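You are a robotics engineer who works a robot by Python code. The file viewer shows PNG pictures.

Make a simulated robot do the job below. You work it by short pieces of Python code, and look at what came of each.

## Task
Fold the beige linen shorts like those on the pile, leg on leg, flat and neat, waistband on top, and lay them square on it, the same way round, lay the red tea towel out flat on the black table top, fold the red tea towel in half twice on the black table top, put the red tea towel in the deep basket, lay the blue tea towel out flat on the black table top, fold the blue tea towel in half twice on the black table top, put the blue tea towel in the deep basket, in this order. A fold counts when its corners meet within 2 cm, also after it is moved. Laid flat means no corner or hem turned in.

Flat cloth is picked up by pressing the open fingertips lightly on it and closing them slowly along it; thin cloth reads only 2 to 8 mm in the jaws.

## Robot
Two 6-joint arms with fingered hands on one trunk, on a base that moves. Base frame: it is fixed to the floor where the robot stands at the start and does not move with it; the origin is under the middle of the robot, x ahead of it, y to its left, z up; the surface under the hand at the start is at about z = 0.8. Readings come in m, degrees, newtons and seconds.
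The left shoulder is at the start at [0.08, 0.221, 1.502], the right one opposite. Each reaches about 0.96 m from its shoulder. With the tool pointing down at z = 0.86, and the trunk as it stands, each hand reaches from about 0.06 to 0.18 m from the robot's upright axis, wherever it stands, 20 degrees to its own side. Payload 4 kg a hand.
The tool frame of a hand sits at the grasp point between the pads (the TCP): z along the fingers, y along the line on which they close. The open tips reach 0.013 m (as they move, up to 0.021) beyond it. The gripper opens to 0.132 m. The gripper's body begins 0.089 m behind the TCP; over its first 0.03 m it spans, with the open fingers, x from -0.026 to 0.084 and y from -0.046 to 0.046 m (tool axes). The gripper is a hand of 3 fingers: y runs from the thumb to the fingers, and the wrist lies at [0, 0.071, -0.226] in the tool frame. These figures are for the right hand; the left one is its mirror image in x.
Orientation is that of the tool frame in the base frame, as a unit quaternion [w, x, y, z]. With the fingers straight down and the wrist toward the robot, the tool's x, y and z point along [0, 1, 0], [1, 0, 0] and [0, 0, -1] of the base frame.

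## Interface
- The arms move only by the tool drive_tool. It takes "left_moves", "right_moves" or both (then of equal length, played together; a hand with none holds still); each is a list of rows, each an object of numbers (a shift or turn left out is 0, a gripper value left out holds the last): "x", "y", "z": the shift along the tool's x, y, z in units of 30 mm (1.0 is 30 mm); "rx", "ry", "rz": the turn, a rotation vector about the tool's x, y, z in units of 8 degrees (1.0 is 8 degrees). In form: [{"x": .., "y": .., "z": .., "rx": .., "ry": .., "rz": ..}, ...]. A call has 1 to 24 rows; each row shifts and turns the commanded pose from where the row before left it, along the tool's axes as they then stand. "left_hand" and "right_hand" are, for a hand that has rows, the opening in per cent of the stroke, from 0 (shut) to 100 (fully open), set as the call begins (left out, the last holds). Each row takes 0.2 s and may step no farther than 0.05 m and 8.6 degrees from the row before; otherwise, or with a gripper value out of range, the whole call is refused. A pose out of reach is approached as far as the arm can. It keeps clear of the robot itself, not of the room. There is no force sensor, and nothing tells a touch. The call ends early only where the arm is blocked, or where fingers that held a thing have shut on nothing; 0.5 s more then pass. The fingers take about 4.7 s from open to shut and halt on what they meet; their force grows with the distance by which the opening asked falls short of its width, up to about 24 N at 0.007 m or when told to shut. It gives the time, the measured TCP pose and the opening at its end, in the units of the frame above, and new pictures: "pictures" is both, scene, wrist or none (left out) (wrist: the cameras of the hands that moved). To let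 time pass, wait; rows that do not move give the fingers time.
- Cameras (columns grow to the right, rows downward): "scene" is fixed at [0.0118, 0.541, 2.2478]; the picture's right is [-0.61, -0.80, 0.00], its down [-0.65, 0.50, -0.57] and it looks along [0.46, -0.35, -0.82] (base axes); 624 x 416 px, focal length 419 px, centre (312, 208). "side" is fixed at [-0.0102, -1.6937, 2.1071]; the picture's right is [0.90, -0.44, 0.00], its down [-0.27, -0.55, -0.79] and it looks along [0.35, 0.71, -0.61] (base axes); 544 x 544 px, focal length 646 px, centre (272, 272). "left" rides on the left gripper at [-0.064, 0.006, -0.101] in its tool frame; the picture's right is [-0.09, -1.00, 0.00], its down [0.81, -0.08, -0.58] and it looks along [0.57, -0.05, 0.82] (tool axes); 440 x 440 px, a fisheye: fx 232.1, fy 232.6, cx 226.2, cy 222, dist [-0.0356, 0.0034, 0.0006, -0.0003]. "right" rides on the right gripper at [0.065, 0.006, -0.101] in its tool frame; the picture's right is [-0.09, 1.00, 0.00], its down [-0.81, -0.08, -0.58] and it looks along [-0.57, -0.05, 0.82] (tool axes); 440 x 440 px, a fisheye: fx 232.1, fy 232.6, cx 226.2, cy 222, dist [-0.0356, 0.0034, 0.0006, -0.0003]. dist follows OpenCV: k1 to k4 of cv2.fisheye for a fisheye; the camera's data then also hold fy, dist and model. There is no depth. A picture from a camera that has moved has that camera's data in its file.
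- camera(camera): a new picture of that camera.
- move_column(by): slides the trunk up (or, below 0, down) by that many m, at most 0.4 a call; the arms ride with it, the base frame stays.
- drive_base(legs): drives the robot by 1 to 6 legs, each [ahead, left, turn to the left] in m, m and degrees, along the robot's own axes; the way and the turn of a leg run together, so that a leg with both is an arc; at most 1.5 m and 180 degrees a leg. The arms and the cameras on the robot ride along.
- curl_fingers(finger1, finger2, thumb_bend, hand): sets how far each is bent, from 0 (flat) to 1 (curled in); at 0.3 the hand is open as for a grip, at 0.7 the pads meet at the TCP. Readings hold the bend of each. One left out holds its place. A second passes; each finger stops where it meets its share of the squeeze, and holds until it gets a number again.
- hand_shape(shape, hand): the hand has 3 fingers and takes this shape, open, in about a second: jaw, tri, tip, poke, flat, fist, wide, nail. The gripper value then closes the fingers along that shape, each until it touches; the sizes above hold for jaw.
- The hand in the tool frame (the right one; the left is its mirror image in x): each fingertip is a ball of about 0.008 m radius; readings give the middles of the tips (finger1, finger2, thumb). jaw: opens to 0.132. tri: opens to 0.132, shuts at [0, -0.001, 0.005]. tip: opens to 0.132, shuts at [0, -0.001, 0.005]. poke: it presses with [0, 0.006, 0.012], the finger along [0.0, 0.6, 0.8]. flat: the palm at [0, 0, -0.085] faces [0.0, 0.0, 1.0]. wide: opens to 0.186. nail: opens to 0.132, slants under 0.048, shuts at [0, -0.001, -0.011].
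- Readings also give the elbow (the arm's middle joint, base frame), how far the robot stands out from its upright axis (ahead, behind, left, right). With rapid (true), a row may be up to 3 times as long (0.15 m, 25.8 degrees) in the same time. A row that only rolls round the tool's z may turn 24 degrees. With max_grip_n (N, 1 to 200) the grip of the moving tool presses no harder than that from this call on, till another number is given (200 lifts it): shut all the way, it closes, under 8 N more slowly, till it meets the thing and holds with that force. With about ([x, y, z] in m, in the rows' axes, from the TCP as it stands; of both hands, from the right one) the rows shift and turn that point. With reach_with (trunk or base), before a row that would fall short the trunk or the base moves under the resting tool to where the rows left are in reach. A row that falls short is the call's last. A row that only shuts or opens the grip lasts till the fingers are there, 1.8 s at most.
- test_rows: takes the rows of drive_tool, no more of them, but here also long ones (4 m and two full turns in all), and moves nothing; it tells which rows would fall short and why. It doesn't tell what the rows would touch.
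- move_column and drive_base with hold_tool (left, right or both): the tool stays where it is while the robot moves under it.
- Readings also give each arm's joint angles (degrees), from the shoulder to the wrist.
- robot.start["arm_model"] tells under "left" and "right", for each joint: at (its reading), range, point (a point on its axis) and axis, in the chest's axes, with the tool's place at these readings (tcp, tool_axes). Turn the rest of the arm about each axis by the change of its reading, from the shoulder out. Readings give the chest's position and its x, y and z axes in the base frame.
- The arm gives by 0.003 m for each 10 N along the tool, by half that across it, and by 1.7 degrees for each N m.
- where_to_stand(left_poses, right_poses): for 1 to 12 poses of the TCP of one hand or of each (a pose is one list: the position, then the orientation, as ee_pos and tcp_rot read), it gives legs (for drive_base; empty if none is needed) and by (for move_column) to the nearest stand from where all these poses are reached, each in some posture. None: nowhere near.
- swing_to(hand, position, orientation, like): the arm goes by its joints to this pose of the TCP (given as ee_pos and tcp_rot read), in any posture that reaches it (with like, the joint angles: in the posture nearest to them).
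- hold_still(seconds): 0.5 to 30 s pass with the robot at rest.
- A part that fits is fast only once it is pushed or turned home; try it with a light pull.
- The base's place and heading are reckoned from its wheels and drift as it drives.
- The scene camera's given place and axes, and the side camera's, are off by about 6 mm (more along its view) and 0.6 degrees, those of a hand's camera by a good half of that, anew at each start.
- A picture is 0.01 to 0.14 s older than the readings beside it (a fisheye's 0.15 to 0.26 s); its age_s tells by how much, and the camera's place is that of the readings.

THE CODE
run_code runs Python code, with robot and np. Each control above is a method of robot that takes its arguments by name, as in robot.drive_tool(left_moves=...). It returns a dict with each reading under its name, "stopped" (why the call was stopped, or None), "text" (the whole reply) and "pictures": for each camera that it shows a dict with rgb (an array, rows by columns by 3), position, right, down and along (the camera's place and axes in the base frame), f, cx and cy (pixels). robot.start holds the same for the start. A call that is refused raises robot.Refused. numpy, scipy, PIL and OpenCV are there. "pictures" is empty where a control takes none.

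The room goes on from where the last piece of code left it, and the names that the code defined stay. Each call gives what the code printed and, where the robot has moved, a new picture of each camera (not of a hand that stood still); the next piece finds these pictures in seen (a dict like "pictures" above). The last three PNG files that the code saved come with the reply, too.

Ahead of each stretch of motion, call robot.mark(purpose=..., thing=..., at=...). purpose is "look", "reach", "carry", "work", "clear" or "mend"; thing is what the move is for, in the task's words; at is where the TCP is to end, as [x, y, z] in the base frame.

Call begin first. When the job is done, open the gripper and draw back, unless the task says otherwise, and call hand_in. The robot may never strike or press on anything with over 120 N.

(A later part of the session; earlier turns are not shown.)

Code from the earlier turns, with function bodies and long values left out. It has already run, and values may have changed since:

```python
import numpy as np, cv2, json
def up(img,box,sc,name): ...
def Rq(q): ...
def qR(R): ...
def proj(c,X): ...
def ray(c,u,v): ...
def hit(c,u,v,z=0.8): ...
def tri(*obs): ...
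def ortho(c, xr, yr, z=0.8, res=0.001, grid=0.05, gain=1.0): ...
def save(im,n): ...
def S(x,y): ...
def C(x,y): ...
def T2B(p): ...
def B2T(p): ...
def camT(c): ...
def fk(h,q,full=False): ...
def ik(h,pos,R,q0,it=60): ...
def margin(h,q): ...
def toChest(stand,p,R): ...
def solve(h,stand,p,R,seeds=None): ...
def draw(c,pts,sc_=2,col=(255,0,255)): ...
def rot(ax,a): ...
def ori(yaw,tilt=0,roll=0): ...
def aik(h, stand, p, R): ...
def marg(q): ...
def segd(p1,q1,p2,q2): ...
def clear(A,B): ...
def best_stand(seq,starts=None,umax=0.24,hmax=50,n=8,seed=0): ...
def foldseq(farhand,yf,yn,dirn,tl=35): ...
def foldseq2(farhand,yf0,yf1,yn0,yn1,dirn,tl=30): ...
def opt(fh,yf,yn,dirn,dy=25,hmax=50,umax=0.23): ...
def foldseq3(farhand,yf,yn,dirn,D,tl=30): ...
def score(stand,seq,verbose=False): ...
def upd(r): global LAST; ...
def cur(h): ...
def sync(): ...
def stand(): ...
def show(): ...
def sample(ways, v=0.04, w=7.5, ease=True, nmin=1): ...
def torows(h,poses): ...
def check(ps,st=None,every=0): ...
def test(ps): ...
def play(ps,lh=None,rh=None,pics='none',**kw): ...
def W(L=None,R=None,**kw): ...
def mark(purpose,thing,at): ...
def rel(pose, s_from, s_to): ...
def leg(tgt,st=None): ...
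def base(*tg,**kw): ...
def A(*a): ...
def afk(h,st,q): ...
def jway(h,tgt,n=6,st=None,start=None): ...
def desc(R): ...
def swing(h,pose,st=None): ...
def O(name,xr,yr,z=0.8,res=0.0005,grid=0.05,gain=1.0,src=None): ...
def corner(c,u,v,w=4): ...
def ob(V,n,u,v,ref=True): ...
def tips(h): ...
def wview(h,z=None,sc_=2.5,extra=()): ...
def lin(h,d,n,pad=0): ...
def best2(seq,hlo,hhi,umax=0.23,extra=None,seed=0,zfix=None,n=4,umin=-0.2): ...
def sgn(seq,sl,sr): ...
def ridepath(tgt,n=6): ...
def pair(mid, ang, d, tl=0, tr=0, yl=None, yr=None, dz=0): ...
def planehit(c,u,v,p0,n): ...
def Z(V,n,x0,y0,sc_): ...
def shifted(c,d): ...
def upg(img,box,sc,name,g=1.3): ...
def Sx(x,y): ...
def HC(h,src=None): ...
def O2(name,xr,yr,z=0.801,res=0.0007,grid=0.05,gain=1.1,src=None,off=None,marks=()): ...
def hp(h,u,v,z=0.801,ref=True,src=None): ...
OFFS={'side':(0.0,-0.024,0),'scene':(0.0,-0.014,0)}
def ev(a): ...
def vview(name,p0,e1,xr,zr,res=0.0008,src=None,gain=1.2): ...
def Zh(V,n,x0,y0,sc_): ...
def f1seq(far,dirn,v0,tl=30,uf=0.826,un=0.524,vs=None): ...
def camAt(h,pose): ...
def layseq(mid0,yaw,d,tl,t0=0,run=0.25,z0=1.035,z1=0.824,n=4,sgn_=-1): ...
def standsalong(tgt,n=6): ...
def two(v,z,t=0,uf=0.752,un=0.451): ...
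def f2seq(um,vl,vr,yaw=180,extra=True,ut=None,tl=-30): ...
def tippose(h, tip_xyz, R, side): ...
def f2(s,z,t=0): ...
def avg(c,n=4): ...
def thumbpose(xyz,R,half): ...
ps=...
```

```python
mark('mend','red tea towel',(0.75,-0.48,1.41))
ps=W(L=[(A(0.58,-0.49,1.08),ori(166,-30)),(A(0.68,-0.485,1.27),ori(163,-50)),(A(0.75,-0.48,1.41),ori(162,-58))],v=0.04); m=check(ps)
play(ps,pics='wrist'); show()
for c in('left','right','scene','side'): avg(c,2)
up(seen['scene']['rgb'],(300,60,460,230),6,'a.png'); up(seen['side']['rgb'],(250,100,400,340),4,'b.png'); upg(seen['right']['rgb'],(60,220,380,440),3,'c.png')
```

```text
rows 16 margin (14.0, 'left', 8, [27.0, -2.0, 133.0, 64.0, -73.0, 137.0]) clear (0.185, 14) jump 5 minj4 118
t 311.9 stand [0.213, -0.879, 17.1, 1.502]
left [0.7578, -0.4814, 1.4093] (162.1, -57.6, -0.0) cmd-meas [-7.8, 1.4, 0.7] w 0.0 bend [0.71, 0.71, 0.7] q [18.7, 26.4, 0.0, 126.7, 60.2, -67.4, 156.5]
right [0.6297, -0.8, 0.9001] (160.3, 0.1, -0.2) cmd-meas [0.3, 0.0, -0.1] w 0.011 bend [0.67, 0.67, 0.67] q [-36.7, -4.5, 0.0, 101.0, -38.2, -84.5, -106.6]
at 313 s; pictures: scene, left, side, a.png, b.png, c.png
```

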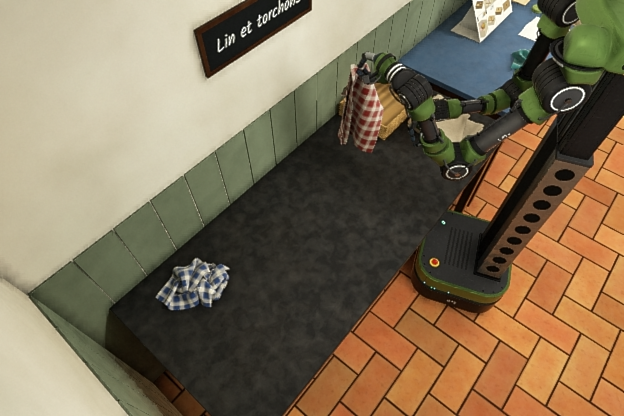

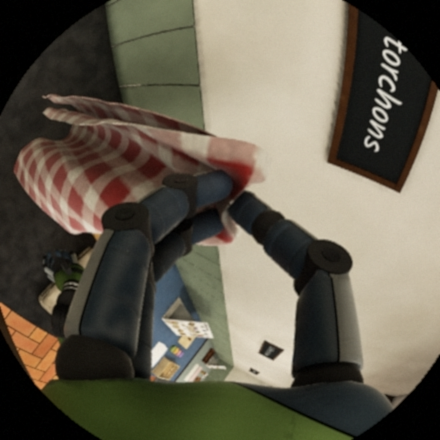

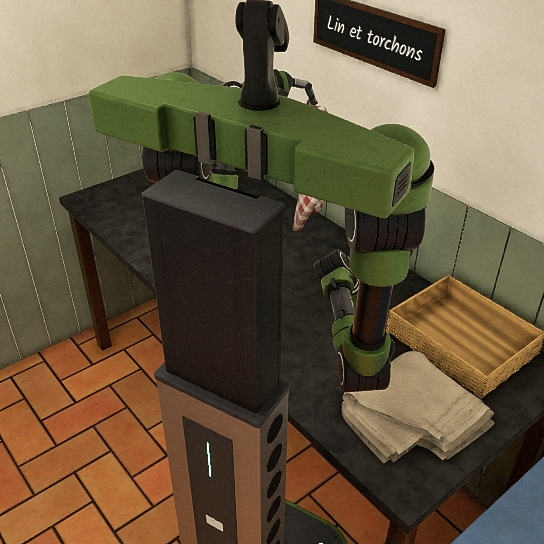

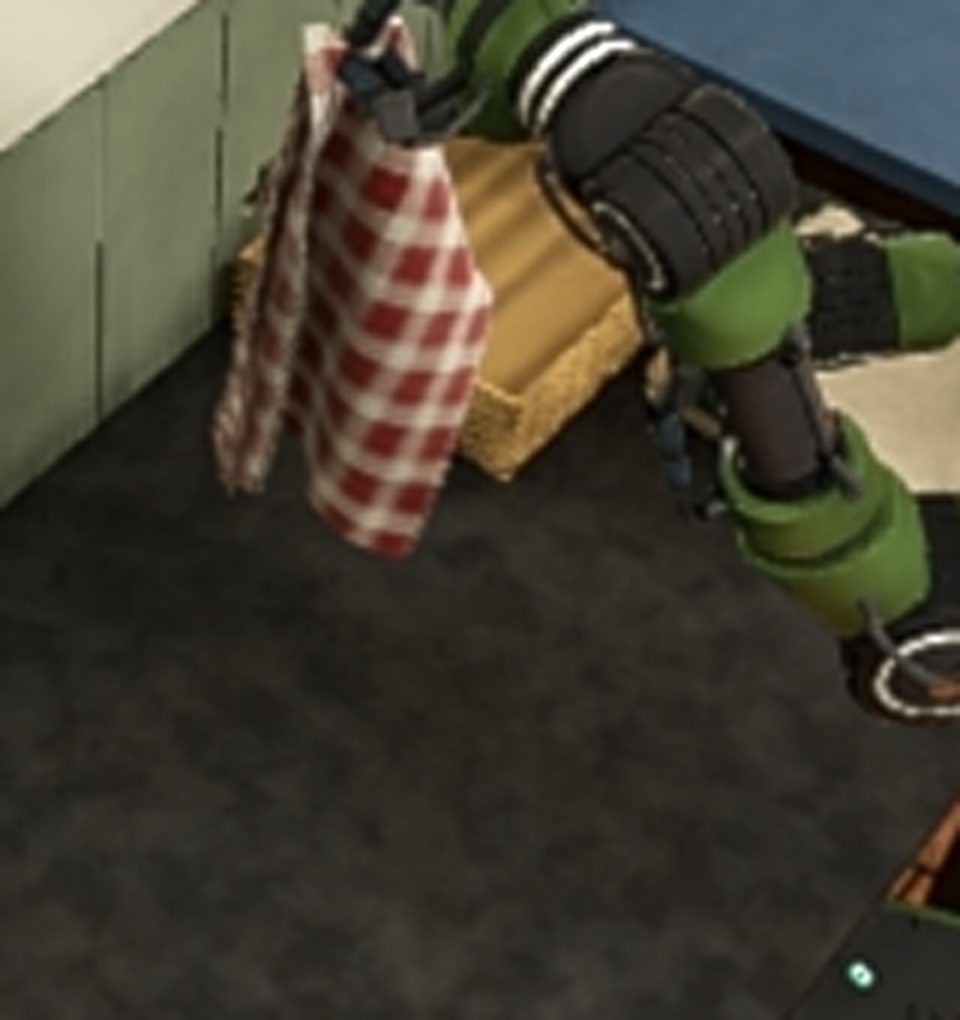

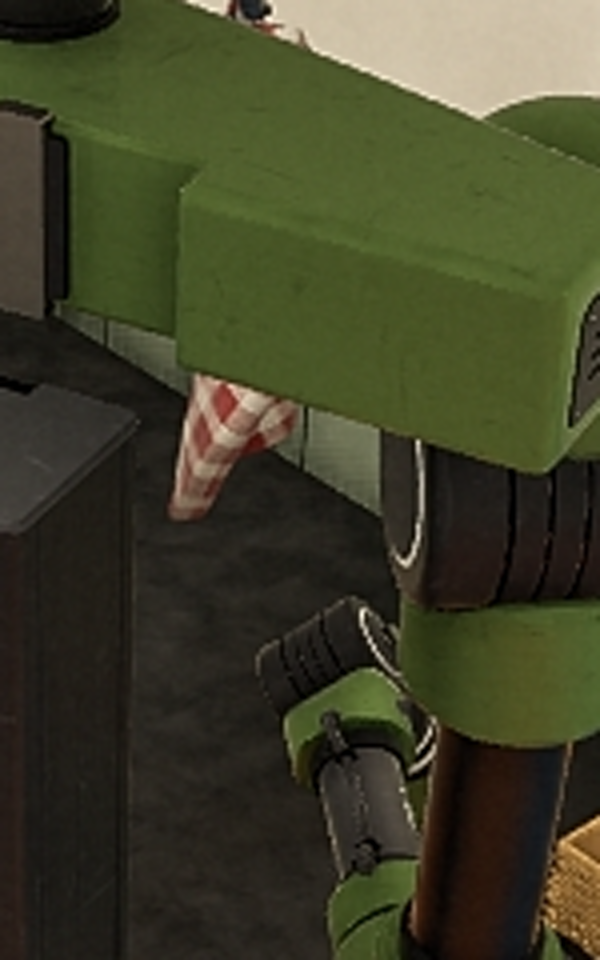

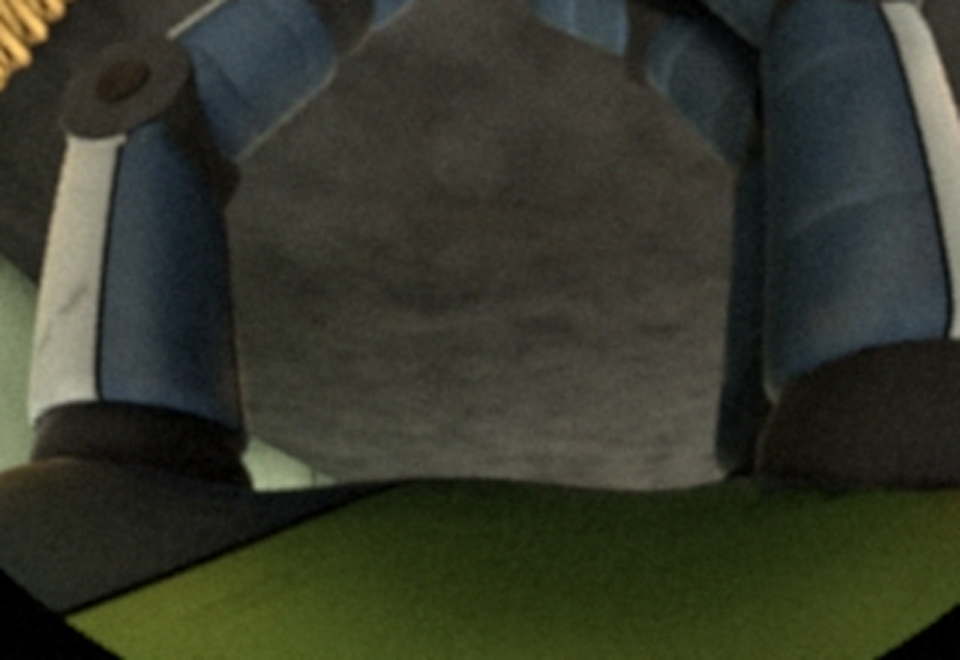

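```python
for c in('left','scene'): avg(c,4)
upg(seen['left']['rgb'],(0,70,290,270),4,'a.png'); upg(seen['scene']['rgb'],(330,55,395,160),10,'b.png')
upg(seen['left']['rgb'],(170,120,290,260),7,'c.png')
cs=shifted(camT(seen['scene']),OFFS['scene']); cl=HC('left'); cd=shifted(camT(seen['side']),(0.02,-0.02,0))
print(tri((cs,300+400/6,60+555/6),(cl,14,165)),tri((cs,300+400/6,60+555/6),(cd,250+178/4,100+518/4)))
print(tri((cs,300+230/6,60+490/6),(cl,42,98)),tri((cs,300+258/6,60+490/6),(cl,41,113)))
```

```text
(array([ 0.6998039 , -0.49086466,  1.03573951]), [0.0074, 0.0074]) (array([ 0.69559524, -0.47471641,  1.04467686]), [0.0051, 0.0051])
(array([ 0.78666721, -0.41952125,  1.08966982]), [0.0084, 0.0084]) (array([ 0.77895634, -0.440776  ,  1.07854054]), [0.009, 0.009])
at 316 s; pictures: a.png, b.png, c.png
```

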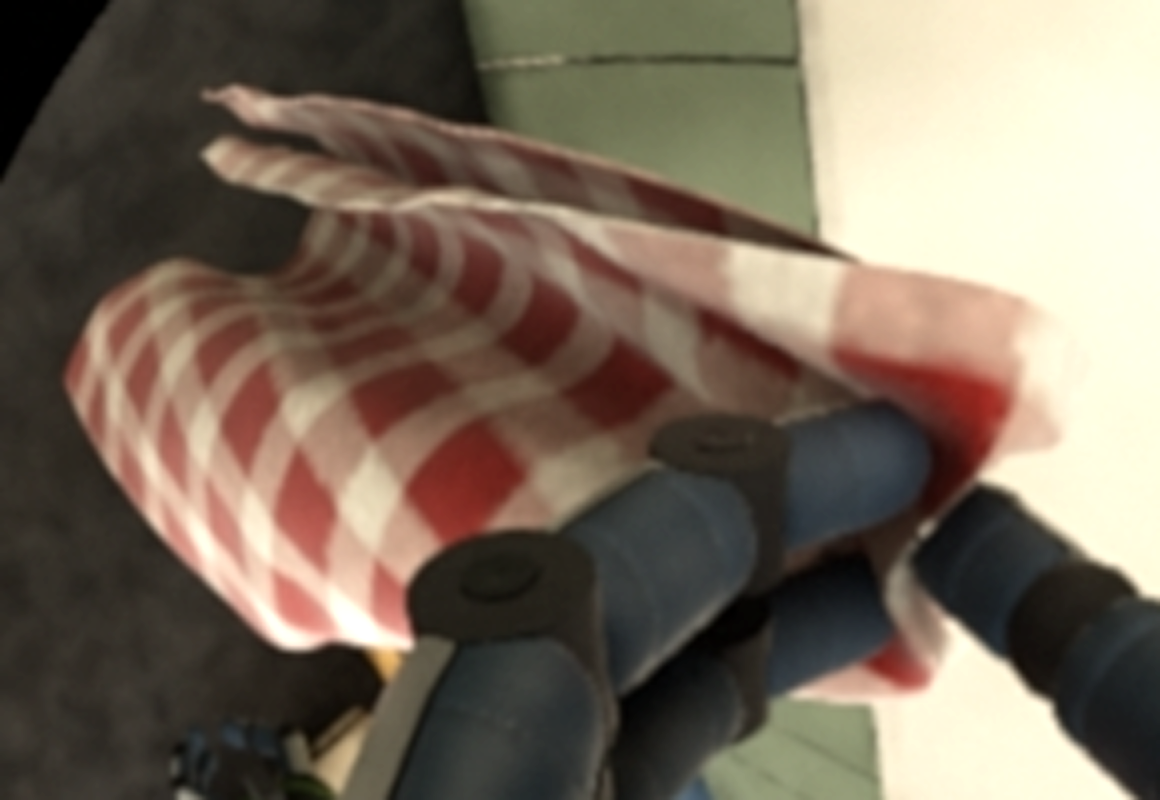

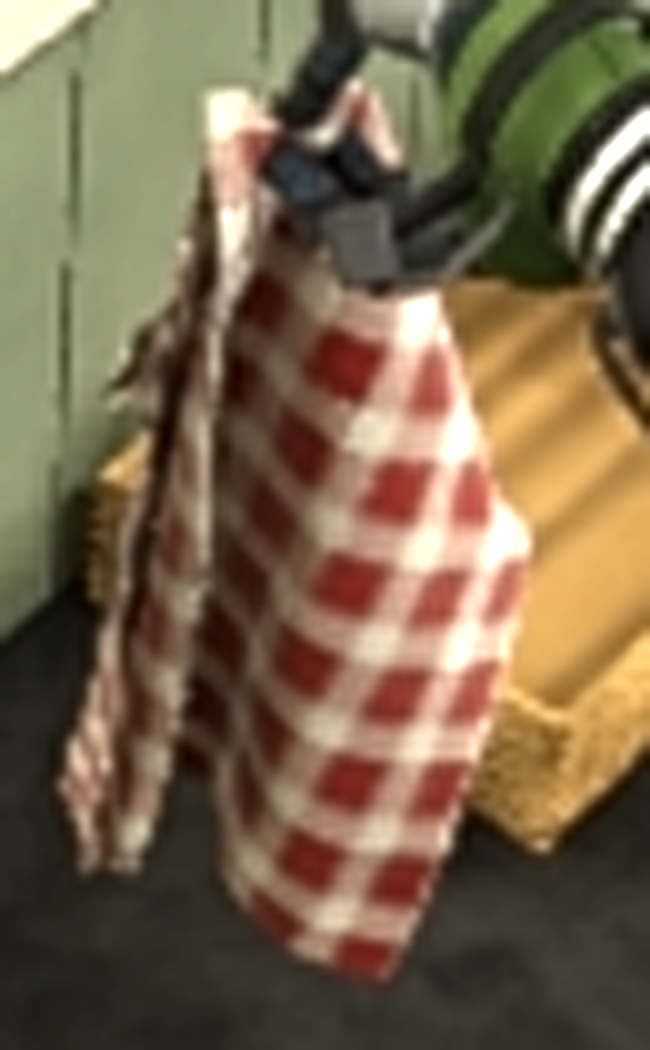

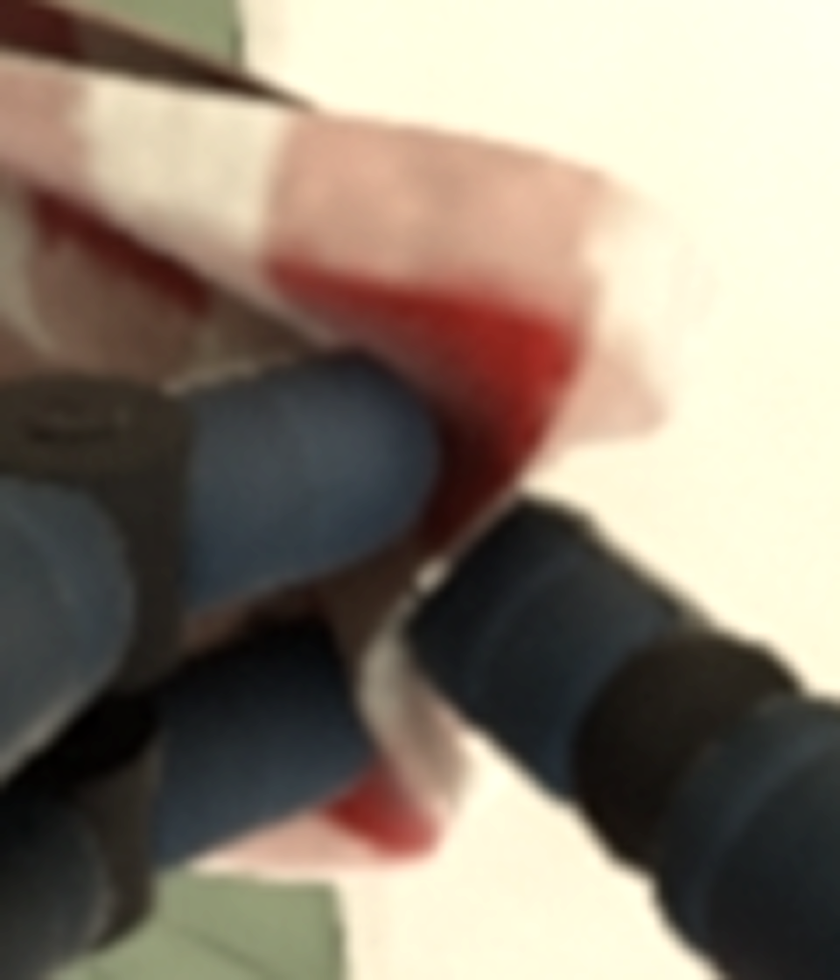

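```python
sync()
for yw,s0,e0 in((120,(0.55,-0.24),(0.70,-0.52)),(130,(0.53,-0.27),(0.72,-0.52)),(140,(0.52,-0.30),(0.75,-0.50))):
    wl=[(A(0.63,-0.33,1.30),ori((162+yw)/2,-35)),(A(*s0,1.17),ori(yw,-12)),(A((s0[0]+e0[0])/2,(s0[1]+e0[1])/2,1.0),ori(yw,5)),(A(*e0,0.828),ori(yw,22))]
    ps=W(L=wl,v=0.04); print(yw); m=check(ps,every=5)
```

```text
120
0 {'left': [22.0, 26.0, 125.0, 65.0, -71.0, 154.0]} 0.194
5 {'left': [41.0, 34.0, 105.0, 85.0, -105.0, 137.0]} 0.277
10 {'left': [45.0, 37.0, 84.0, 65.0, -133.0, 100.0]} 0.299
15 {'left': [27.0, 19.0, 93.0, 41.0, -116.0, 93.0]} 0.204
20 {'left': [5.0, 15.0, 77.0, 23.0, -88.0, 98.0]} 0.129
23 {'left': [-5.0, 20.0, 59.0, 17.0, -74.0, 103.0]} 0.083
rows 24 margin (-17.7, 'left', 10, [45.0, 37.0, 84.0, 65.0, -133.0, 100.0]) clear (0.083, 23) jump 10 minj4 59
130
0 {'left': [22.0, 26.0, 125.0, 64.0, -71.0, 154.0]} 0.193
5 {'left': [41.0, 32.0, 108.0, 82.0, -101.0, 139.0]} 0.273
10 {'left': [47.0, 30.0, 97.0, 67.0, -129.0, 111.0]} 0.282
15 {'left': [26.0, 16.0, 98.0, 41.0, -111.0, 103.0]} 0.2
20 {'left': [3.0, 16.0, 74.0, 22.0, -83.0, 108.0]} 0.124
23 {'left': [-5.0, 25.0, 52.0, 17.0, -69.0, 113.0]} 0.082
rows 24 margin (-13.7, 'left', 10, [47.0, 30.0, 97.0, 67.0, -129.0, 111.0]) clear (0.082, 23) jump 9 minj4 52
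140
0 {'left': [22.0, 26.0, 125.0, 64.0, -70.0, 155.0]} 0.193
5 {'left': [41.0, 31.0, 111.0, 79.0, -98.0, 141.0]} 0.268
10 {'left': [47.0, 24.0, 108.0, 67.0, -123.0, 120.0]} 0.267
15 {'left': [25.0, 14.0, 101.0, 39.0, -105.0, 112.0]} 0.197
20 {'left': [4.0, 21.0, 68.0, 21.0, -78.0, 117.0]} 0.126
23 {'left': [-3.0, 35.0, 35.0, 16.0, -60.0, 119.0]} 0.098
rows 24 margin (-8.5, 'left', 10, [47.0, 24.0, 108.0, 67.0, -123.0, 120.0]) clear (0.098, 23) jump 13 minj4 35
at 316 s; pictures: none, as the robot has not moved
```

```python
yw=132; s0=(0.53,-0.27); e0=(0.73,-0.52)
wl=[(A(0.63,-0.34,1.30),ori(146,-52)),(A(*s0,1.17),ori(yw,-42)),(A(0.63,-0.395,1.0),ori(yw,-12)),(A(*e0,0.828),ori(yw,15))]
ps=W(L=wl,v=0.04); m=check(ps,every=5)
if m[0]>5 and m[1]>0.03:
    mark('mend','red tea towel',(0.73,-0.52,0.828))
    play(ps,pics='wrist'); show()
    for c in('left','right','scene'): avg(c,2)
    up(seen['scene']['rgb'],(300,150,420,270),8,'a.png'); upg(seen['left']['rgb'],(0,60,300,390),3,'b.png'); upg(seen['right']['rgb'],(100,230,330,385),4,'c.png')
```

```text
0 {'left': [22.0, 26.0, 126.0, 65.0, -69.0, 154.0]} 0.193
5 {'left': [45.0, 26.0, 106.0, 95.0, -93.0, 132.0]} 0.267
10 {'left': [55.0, 29.0, 82.0, 93.0, -121.0, 110.0]} 0.302
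15 {'left': [34.0, 15.0, 93.0, 60.0, -107.0, 100.0]} 0.219
20 {'left': [8.0, 15.0, 75.0, 33.0, -81.0, 105.0]} 0.143
23 {'left': [-2.0, 24.0, 53.0, 24.0, -67.0, 110.0]} 0.095
rows 24 margin (-6.3, 'left', 10, [55.0, 29.0, 82.0, 93.0, -121.0, 110.0]) clear (0.095, 23) jump 9 minj4 53
at 316 s; pictures: none, as the robot has not moved
```

```python
wl=[(A(0.64,-0.35,1.30),ori(146,-40,-15)),(A(*s0,1.17),ori(yw,-15,-28)),(A(0.63,-0.395,1.0),ori(yw,0,-12)),(A(*e0,0.828),ori(yw,15))]
ps=W(L=wl,v=0.04); m=check(ps,every=5)
if m[0]>5 and m[1]>0.03:
    mark('mend','red tea towel',(0.73,-0.52,0.828))
    play(ps,pics='wrist'); show()
    for c in('left','right','scene'): avg(c,2)
    up(seen['scene']['rgb'],(300,150,420,270),8,'a.png'); upg(seen['left']['rgb'],(0,60,300,390),3,'b.png'); upg(seen['right']['rgb'],(100,230,330,385),4,'c.png')
```

```text
0 {'left': [22.0, 26.0, 126.0, 63.0, -70.0, 154.0]} 0.191
5 {'left': [41.0, 22.0, 120.0, 77.0, -92.0, 131.0]} 0.249
10 {'left': [52.0, 14.0, 116.0, 68.0, -111.0, 94.0]} 0.258
15 {'left': [28.0, 7.0, 107.0, 43.0, -99.0, 95.0]} 0.208
20 {'left': [5.0, 14.0, 78.0, 27.0, -78.0, 106.0]} 0.132
23 {'left': [-2.0, 24.0, 53.0, 24.0, -67.0, 110.0]} 0.095
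rows 24 margin (4.1, 'left', 10, [52.0, 14.0, 116.0, 68.0, -111.0, 94.0]) clear (0.095, 23) jump 10 minj4 53
at 316 s; pictures: none, as the robot has not moved
```

```python
wl=[(A(0.65,-0.36,1.30),ori(146,-40,-18)),(A(0.545,-0.285,1.17),ori(yw,-15,-35)),(A(0.638,-0.40,1.0),ori(yw,0,-14)),(A(0.735,-0.525,0.828),ori(yw,15))]
ps=W(L=wl,v=0.04); m=check(ps)
if m[0]>5 and m[1]>0.03:
    mark('mend','red tea towel',(0.735,-0.525,0.828))
    play(ps,pics='wrist'); show()
    for c in('left','right','scene'): avg(c,2)
    up(seen['scene']['rgb'],(300,150,420,270),8,'a.png'); upg(seen['left']['rgb'],(0,60,300,390),3,'b.png'); upg(seen['right']['rgb'],(100,230,330,385),4,'c.png')
```

```text
rows 23 margin (10.5, 'left', 10, [48.0, 9.0, 119.0, 63.0, -104.0, 89.0]) clear (0.092, 22) jump 11 minj4 52
t 321.3 stand [0.213, -0.879, 17.1, 1.502]
left [0.7338, -0.5263, 0.828] (132.2, 15.1, -0.1) cmd-meas [1.2, 1.3, -0.0] w 0.0 bend [0.71, 0.71, 0.7] q [-3.7, 24.9, 0.0, 52.4, 23.7, -66.5, 111.1]
right [0.6296, -0.8004, 0.9003] (160.3, 0.1, -0.2) cmd-meas [0.2, 0.4, -0.2] w 0.011 bend [0.67, 0.67, 0.67] q [-36.7, -4.5, 0.0, 101.1, -38.2, -84.5, -106.5]
at 321 s; pictures: scene, left, side, a.png, b.png, c.png
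```

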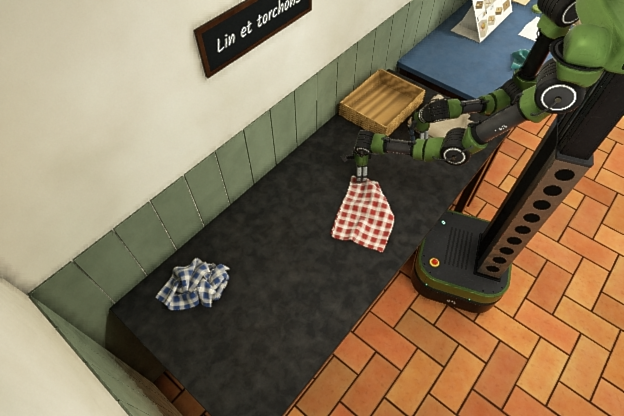

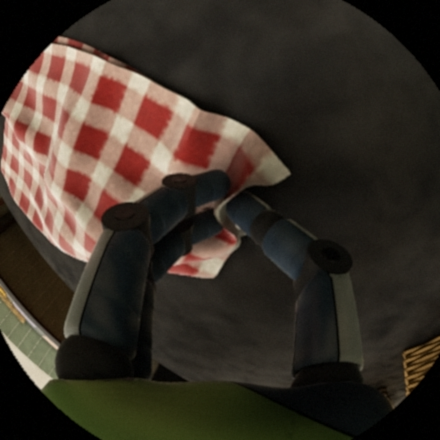

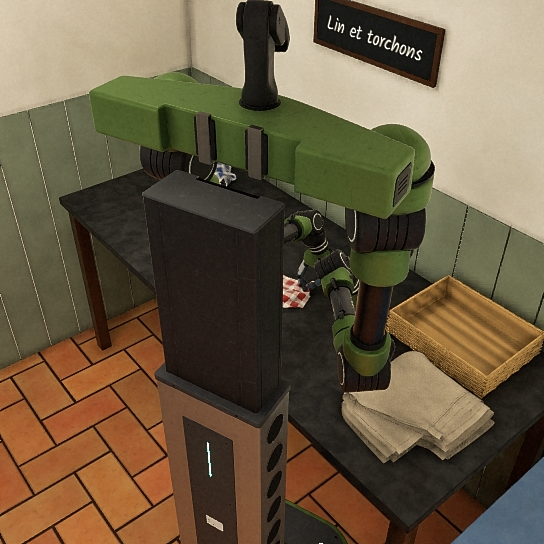

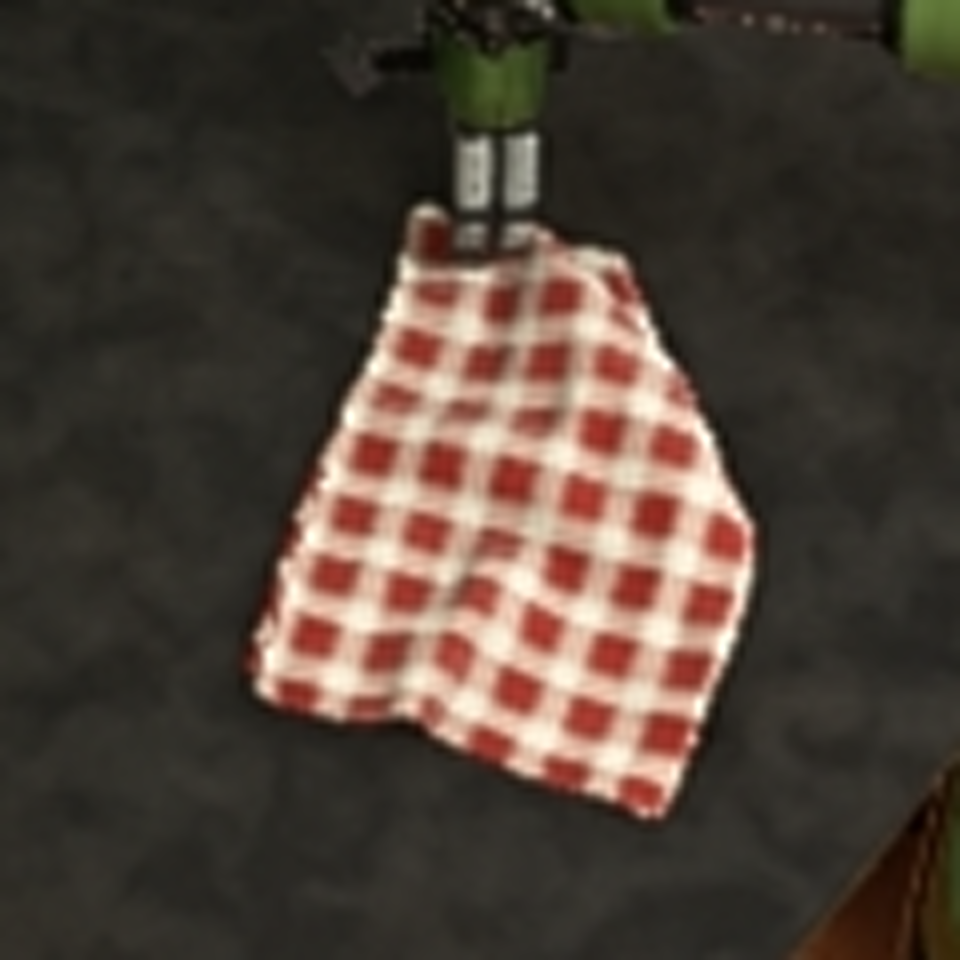

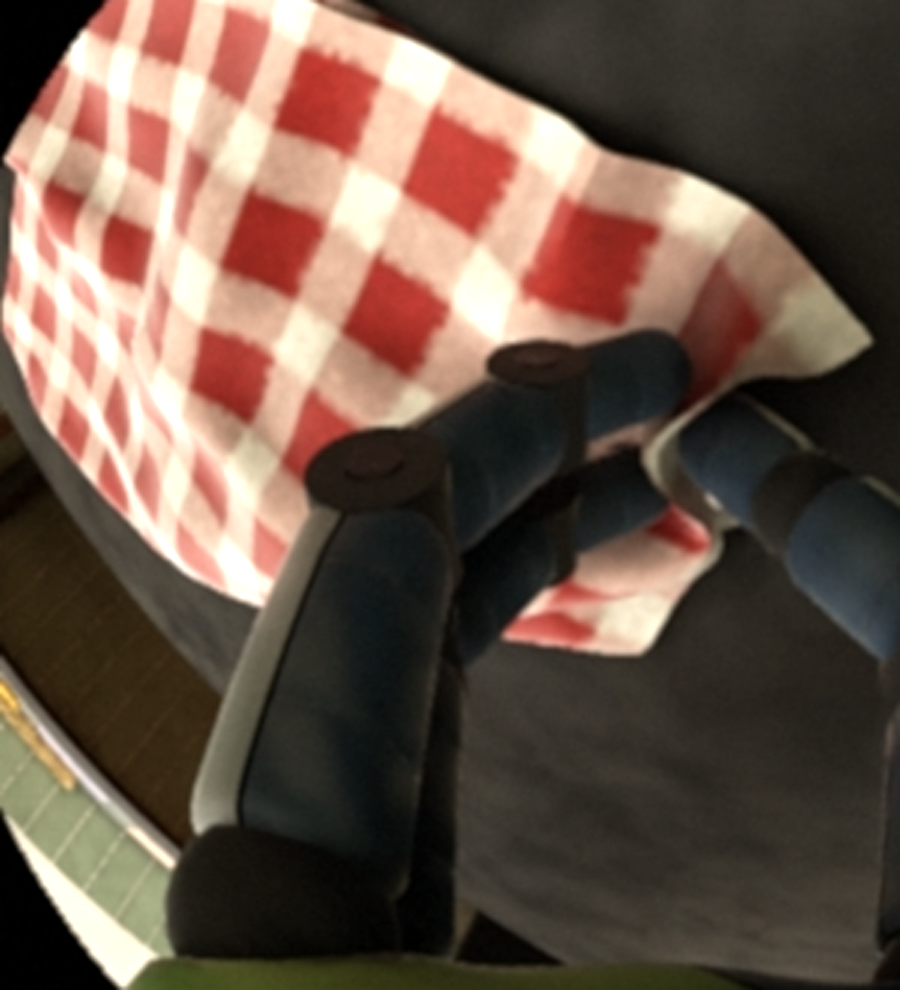

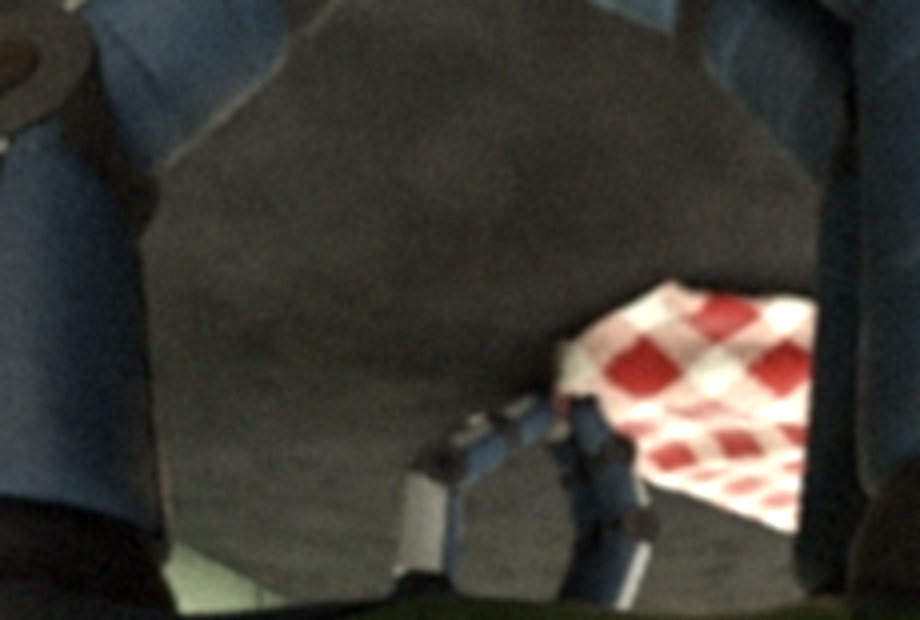

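```python
play({'left':lin('left',(0,0,0),4)},lh=14,pics='wrist'); show(); print(tips('left').round(4))
for c in('left','right'): avg(c,3)
upg(seen['left']['rgb'],(150,100,330,300),5,'b.png'); upg(seen['right']['rgb'],(200,290,310,385),8,'c.png')
```

```text
t 323.7 stand [0.213, -0.879, 17.1, 1.502]
left [0.7345, -0.5249, 0.8279] (132.2, 15.1, -0.1) cmd-meas [0.5, -0.1, 0.1] w 0.0198 bend [0.64, 0.64, 0.64] q [-3.6, 25.0, 0.0, 52.1, 23.8, -66.4, 110.8]
right [0.6299, -0.8004, 0.9001] (160.3, 0.1, -0.2) cmd-meas [-0.1, 0.3, 0.0] w 0.011 bend [0.67, 0.67, 0.67] q [-36.7, -4.5, 0.0, 101.0, -38.2, -84.5, -106.6]
[[ 0.7308 -0.5036  0.8279]
 [ 0.7127 -0.5189  0.8271]
 [ 0.7459 -0.5376  0.8189]]
at 324 s; pictures: scene, left, side, b.png, c.png
```

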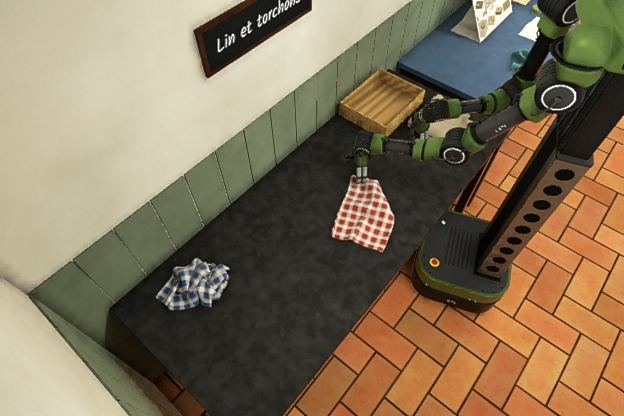

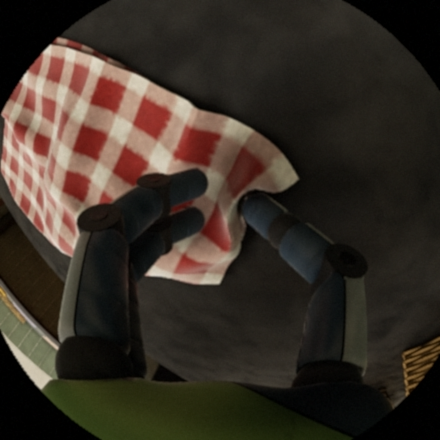

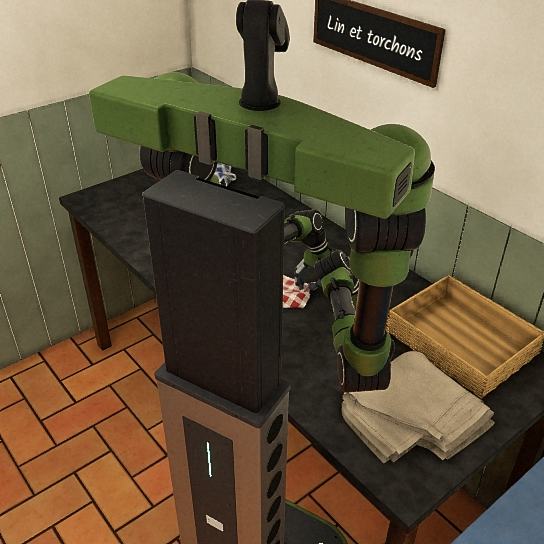

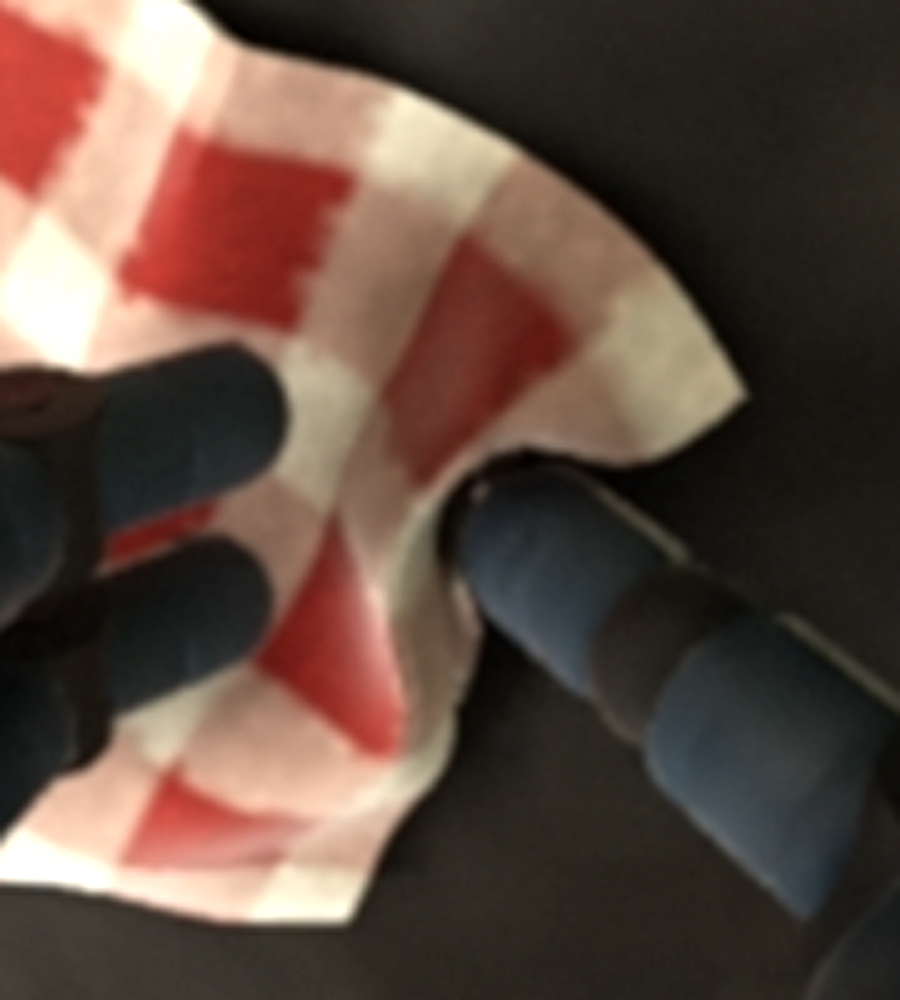

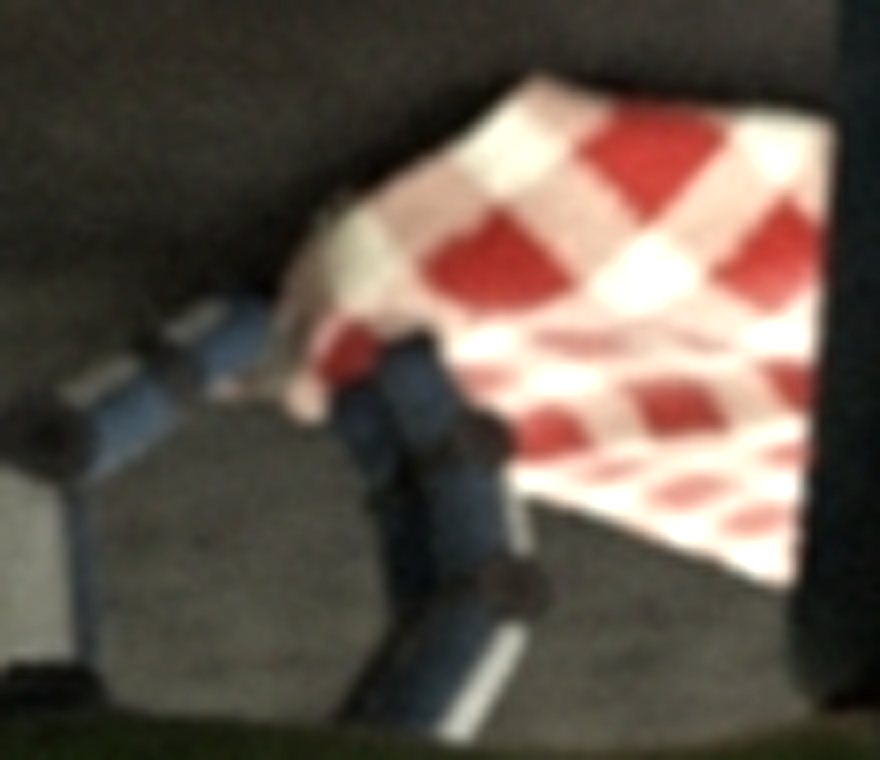

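```python
cl,cr=HC('left'),HC('right')
print(tri((cl,299.6,179.6),(cr,226.9,338.8)))
print('bend', tri((cl,150+405/5,100+758/5),(cr,200+350/8,290+325/8)))
save(np.hstack([O2('left',(0.68,0.82),(-0.60,-0.44),res=0.0003,z=z_,grid=0.02,marks=list(tips('left'))) for z_ in(0.808,0.822)]),'a.png')
```

```text
(array([ 0.76658529, -0.52746137,  0.82994765]), [0.0108, 0.0108])
bend (array([ 0.7199303 , -0.54509686,  0.83187233]), [0.0024, 0.0024])
at 324 s; pictures: a.png
```

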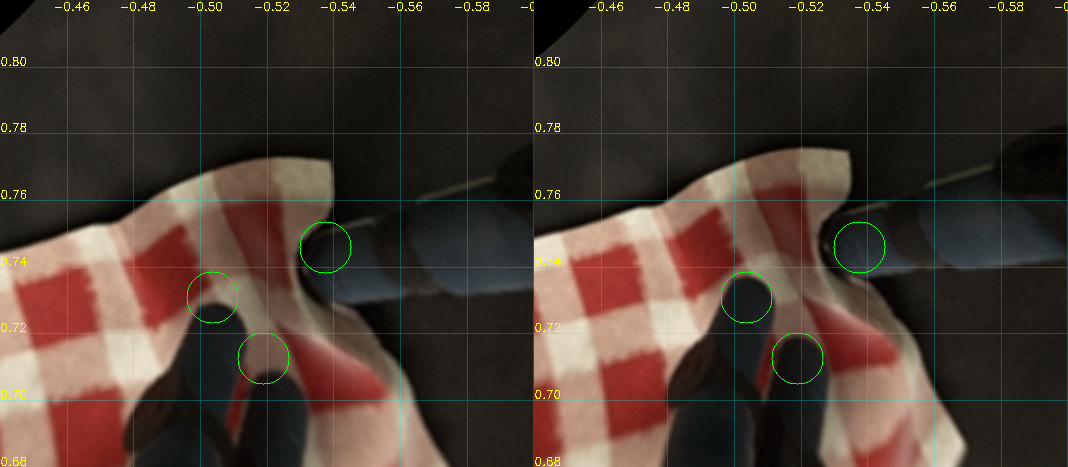

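```python
V1=dict(seen); C1=HC('left')
ps=W(L=[(A(0.738,-0.530,0.845),ori(128,12)),(A(0.755,-0.535,0.862),ori(100,0))],v=0.02); check(ps); play(ps,pics='wrist'); show()
for c in('left','right'): avg(c,3)
upg(seen['left']['rgb'],(130,110,310,300),5,'b.png'); upg(seen['right']['rgb'],(200,290,310,385),8,'c.png')
save(O2('left',(0.68,0.82),(-0.60,-0.44),res=0.0002,z=0.812,grid=0.02,marks=list(tips('left'))),'a.png')
```

```text
rows 7 margin (28.9, 'left', 6, [2.0, 29.0, 48.0, 39.0, -86.0, 75.0]) clear (0.094, 0) jump 7 minj4 48
t 325.7 stand [0.213, -0.879, 17.1, 1.502]
left [0.7542, -0.5357, 0.8617] (100.0, 0.2, 0.1) cmd-meas [0.8, 0.7, 0.3] w 0.0198 bend [0.64, 0.64, 0.64] q [1.3, 29.7, 0.0, 48.7, 39.4, -86.4, 76.0]
right [0.6298, -0.8003, 0.9002] (160.3, 0.1, -0.2) cmd-meas [-0.1, 0.2, -0.1] w 0.011 bend [0.67, 0.67, 0.67] q [-36.7, -4.5, 0.0, 101.1, -38.2, -84.5, -106.5]
at 326 s; pictures: scene, left, side, b.png, c.png, a.png
```

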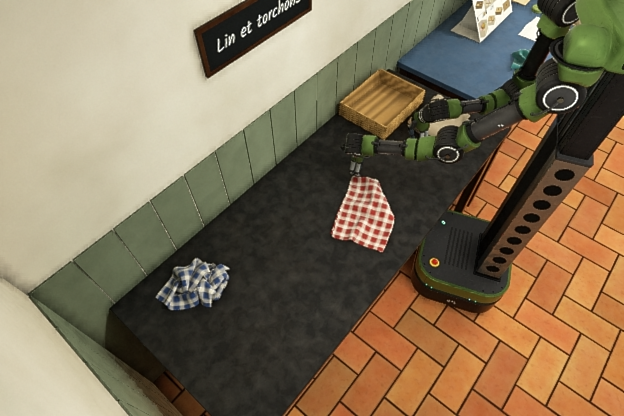

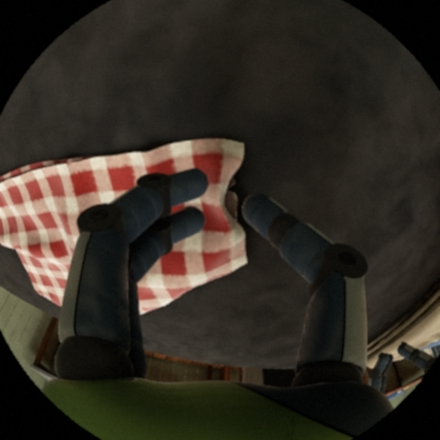

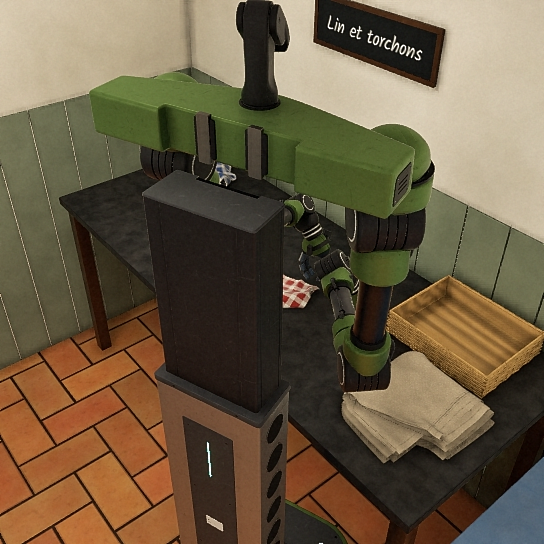

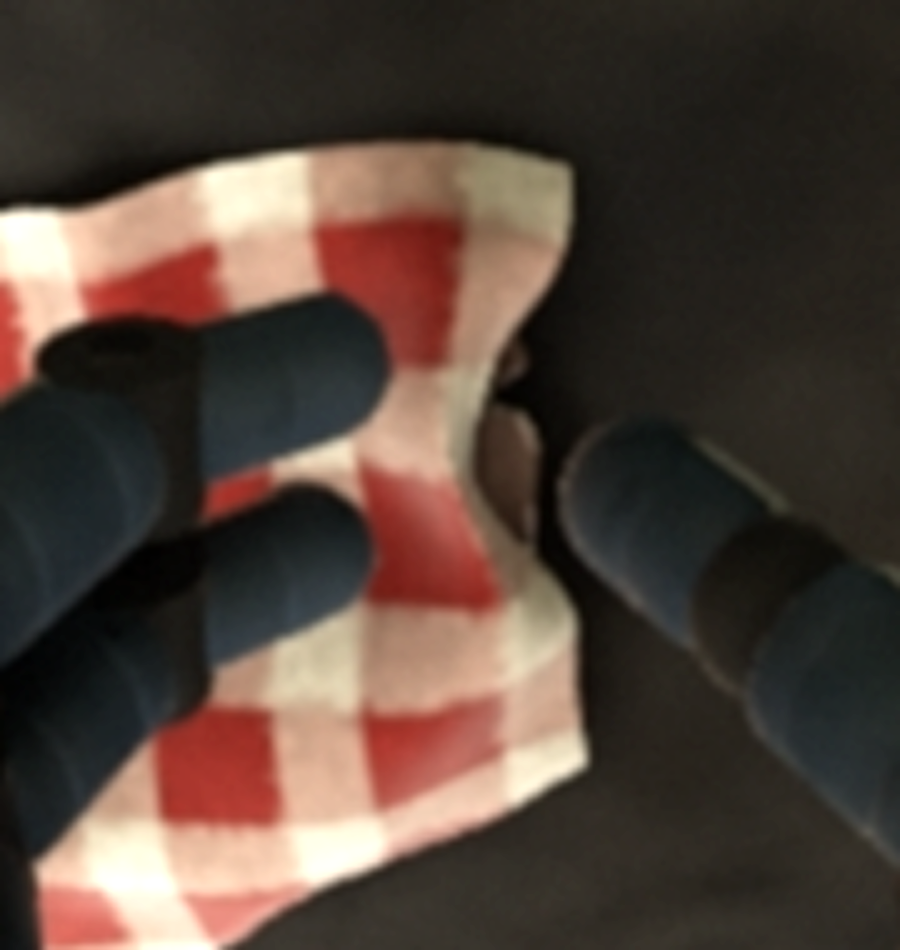

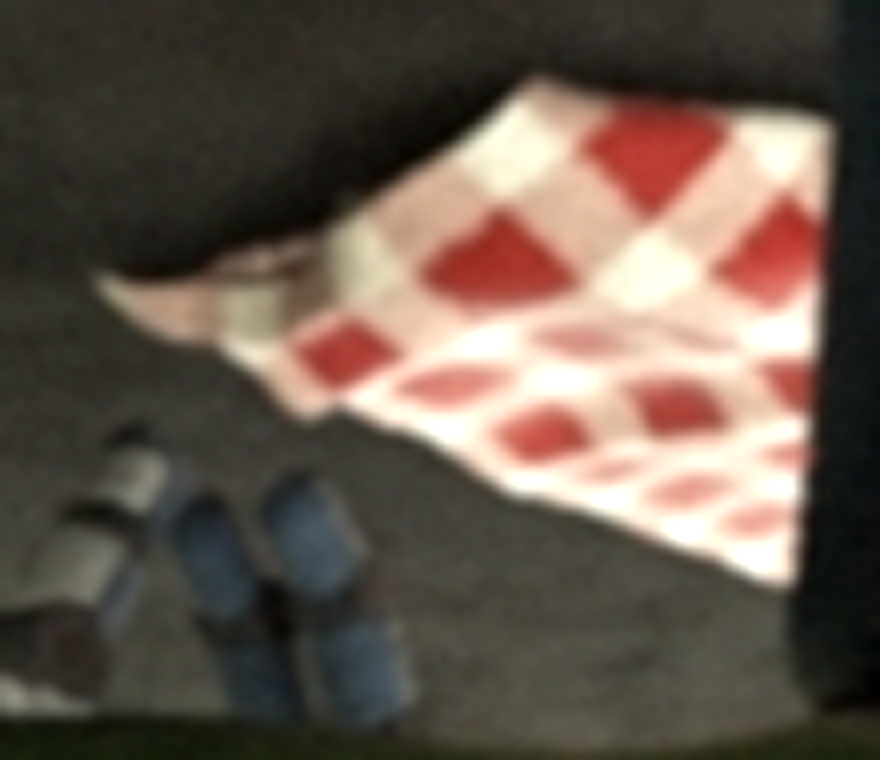

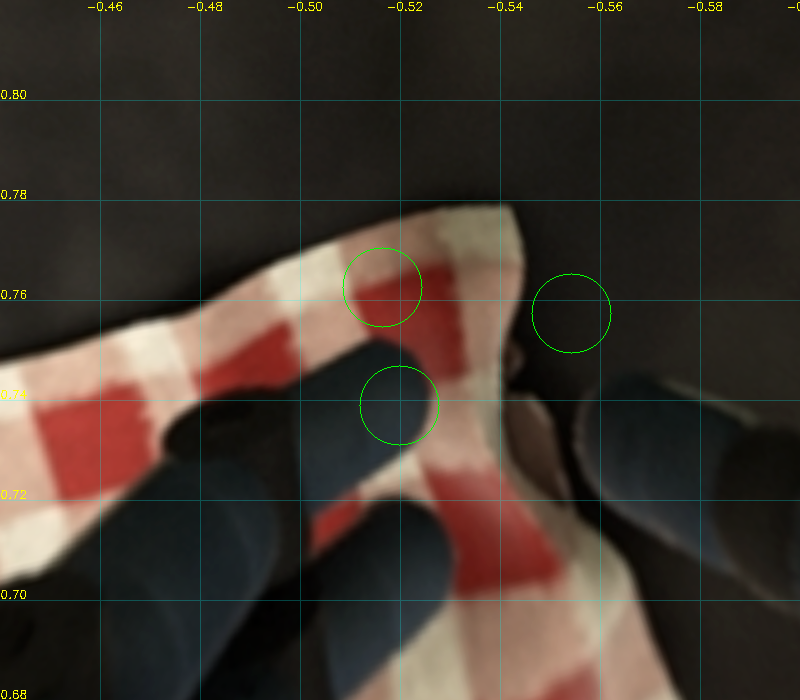

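```python
cl,cr=HC('left'),HC('right')
print('tip',tri((cl,244.4,143),(cr,211.9,324)),tri((cl,244.4,143),(C1,299.6,179.6)))
print('hem a',tri((cl,171,145.6),(C1,229,118.4))); print('hem b',tri((cl,192,140.6),(C1,253,131.4)))
print('hem c',tri((cl,130+460/5,110+142/5),(C1,150+655/5,100+272/5)))
print('red sq corner',tri((cl,130+462/5,110+217/5),(C1,150+575/5,100+330/5)),tri((cl,130+450/5,110+368/5),(C1,150+415/5,100+487/5)))
print('FB',tri((cl,130+535/5,110+440/5),(cr,200+250/8,290+245/8)))
```

```text
tip (array([ 0.776553  , -0.54288872,  0.8058469 ]), [0.0008, 0.0008]) (array([ 0.76946039, -0.54700939,  0.78506322]), [0.0026, 0.0026])
hem a (array([ 0.75388971, -0.48888784,  0.77894409]), [0.0004, 0.0004])
hem b (array([ 0.76012302, -0.5053261 ,  0.77495425]), [0.0003, 0.0003])
hem c (array([ 0.76532163, -0.52971955,  0.76938422]), [0.0016, 0.0016])
red sq corner (array([ 0.74369716, -0.53512715,  0.74502971]), [0.002, 0.002]) (array([ 0.72205466, -0.53606864,  0.77631331]), [0.0057, 0.0057])
FB (array([ 0.73655978, -0.54961397,  0.81202191]), [0.0001, 0.0001])
at 326 s; pictures: none, as the robot has not moved
```

```python
mark('mend','red tea towel',(0.767,-0.529,0.816))
Rp=ori(105,5,5)
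ps=W(L=[(A(0.7665,-0.529,0.84),Rp),(A(0.767,-0.529,0.8158),Rp)],v=0.01); check(ps); play(ps,lh=30); show(); print(tips('left').round(4))
ps=W(L=[(A(0.768,-0.531,0.8145),ori(105,2,4))],nmin=8,ease=False); play(ps,lh=0); print(tips('left').round(4))
ps=W(L=[(A(0.76,-0.515,0.885),ori(107,0,0))],v=0.02); play(ps,pics='wrist')
for c in('left','right'): avg(c,2)
upg(seen['left']['rgb'],(100,100,330,330),4,'b.png'); upg(seen['right']['rgb'],(180,285,310,385),8,'c.png')
```

```text
rows 7 margin (-5.3, 'left', 6, [0.0, 44.0, 9.0, 37.0, -69.0, 73.0]) clear (0.121, 1) jump 11 minj4 9
t 327.4 stand [0.213, -0.879, 17.1, 1.503]
left [0.7669, -0.5288, 0.8325] (105.6, 5.2, 5.0) cmd-meas [0.1, -0.2, -16.7] w 0.0395 bend [0.58, 0.58, 0.58] q [-0.5, 46.7, 0.0, 12.2, 37.5, -69.4, 73.4]
right [0.6299, -0.8004, 0.9001] (160.3, 0.1, -0.2) cmd-meas [-0.1, 0.3, 0.0] w 0.011 bend [0.67, 0.67, 0.67] q [-36.7, -4.6, 0.0, 101.0, -38.3, -84.4, -106.5]
[[ 0.7701 -0.4992  0.8295]
 [ 0.7478 -0.506   0.831 ]
 [ 0.7742 -0.5567  0.8256]]
[[ 0.7779 -0.5265  0.8253]
 [ 0.7556 -0.5331  0.8283]
 [ 0.7676 -0.537   0.8281]]
at 332 s; pictures: scene, left, side, b.png, c.png
```

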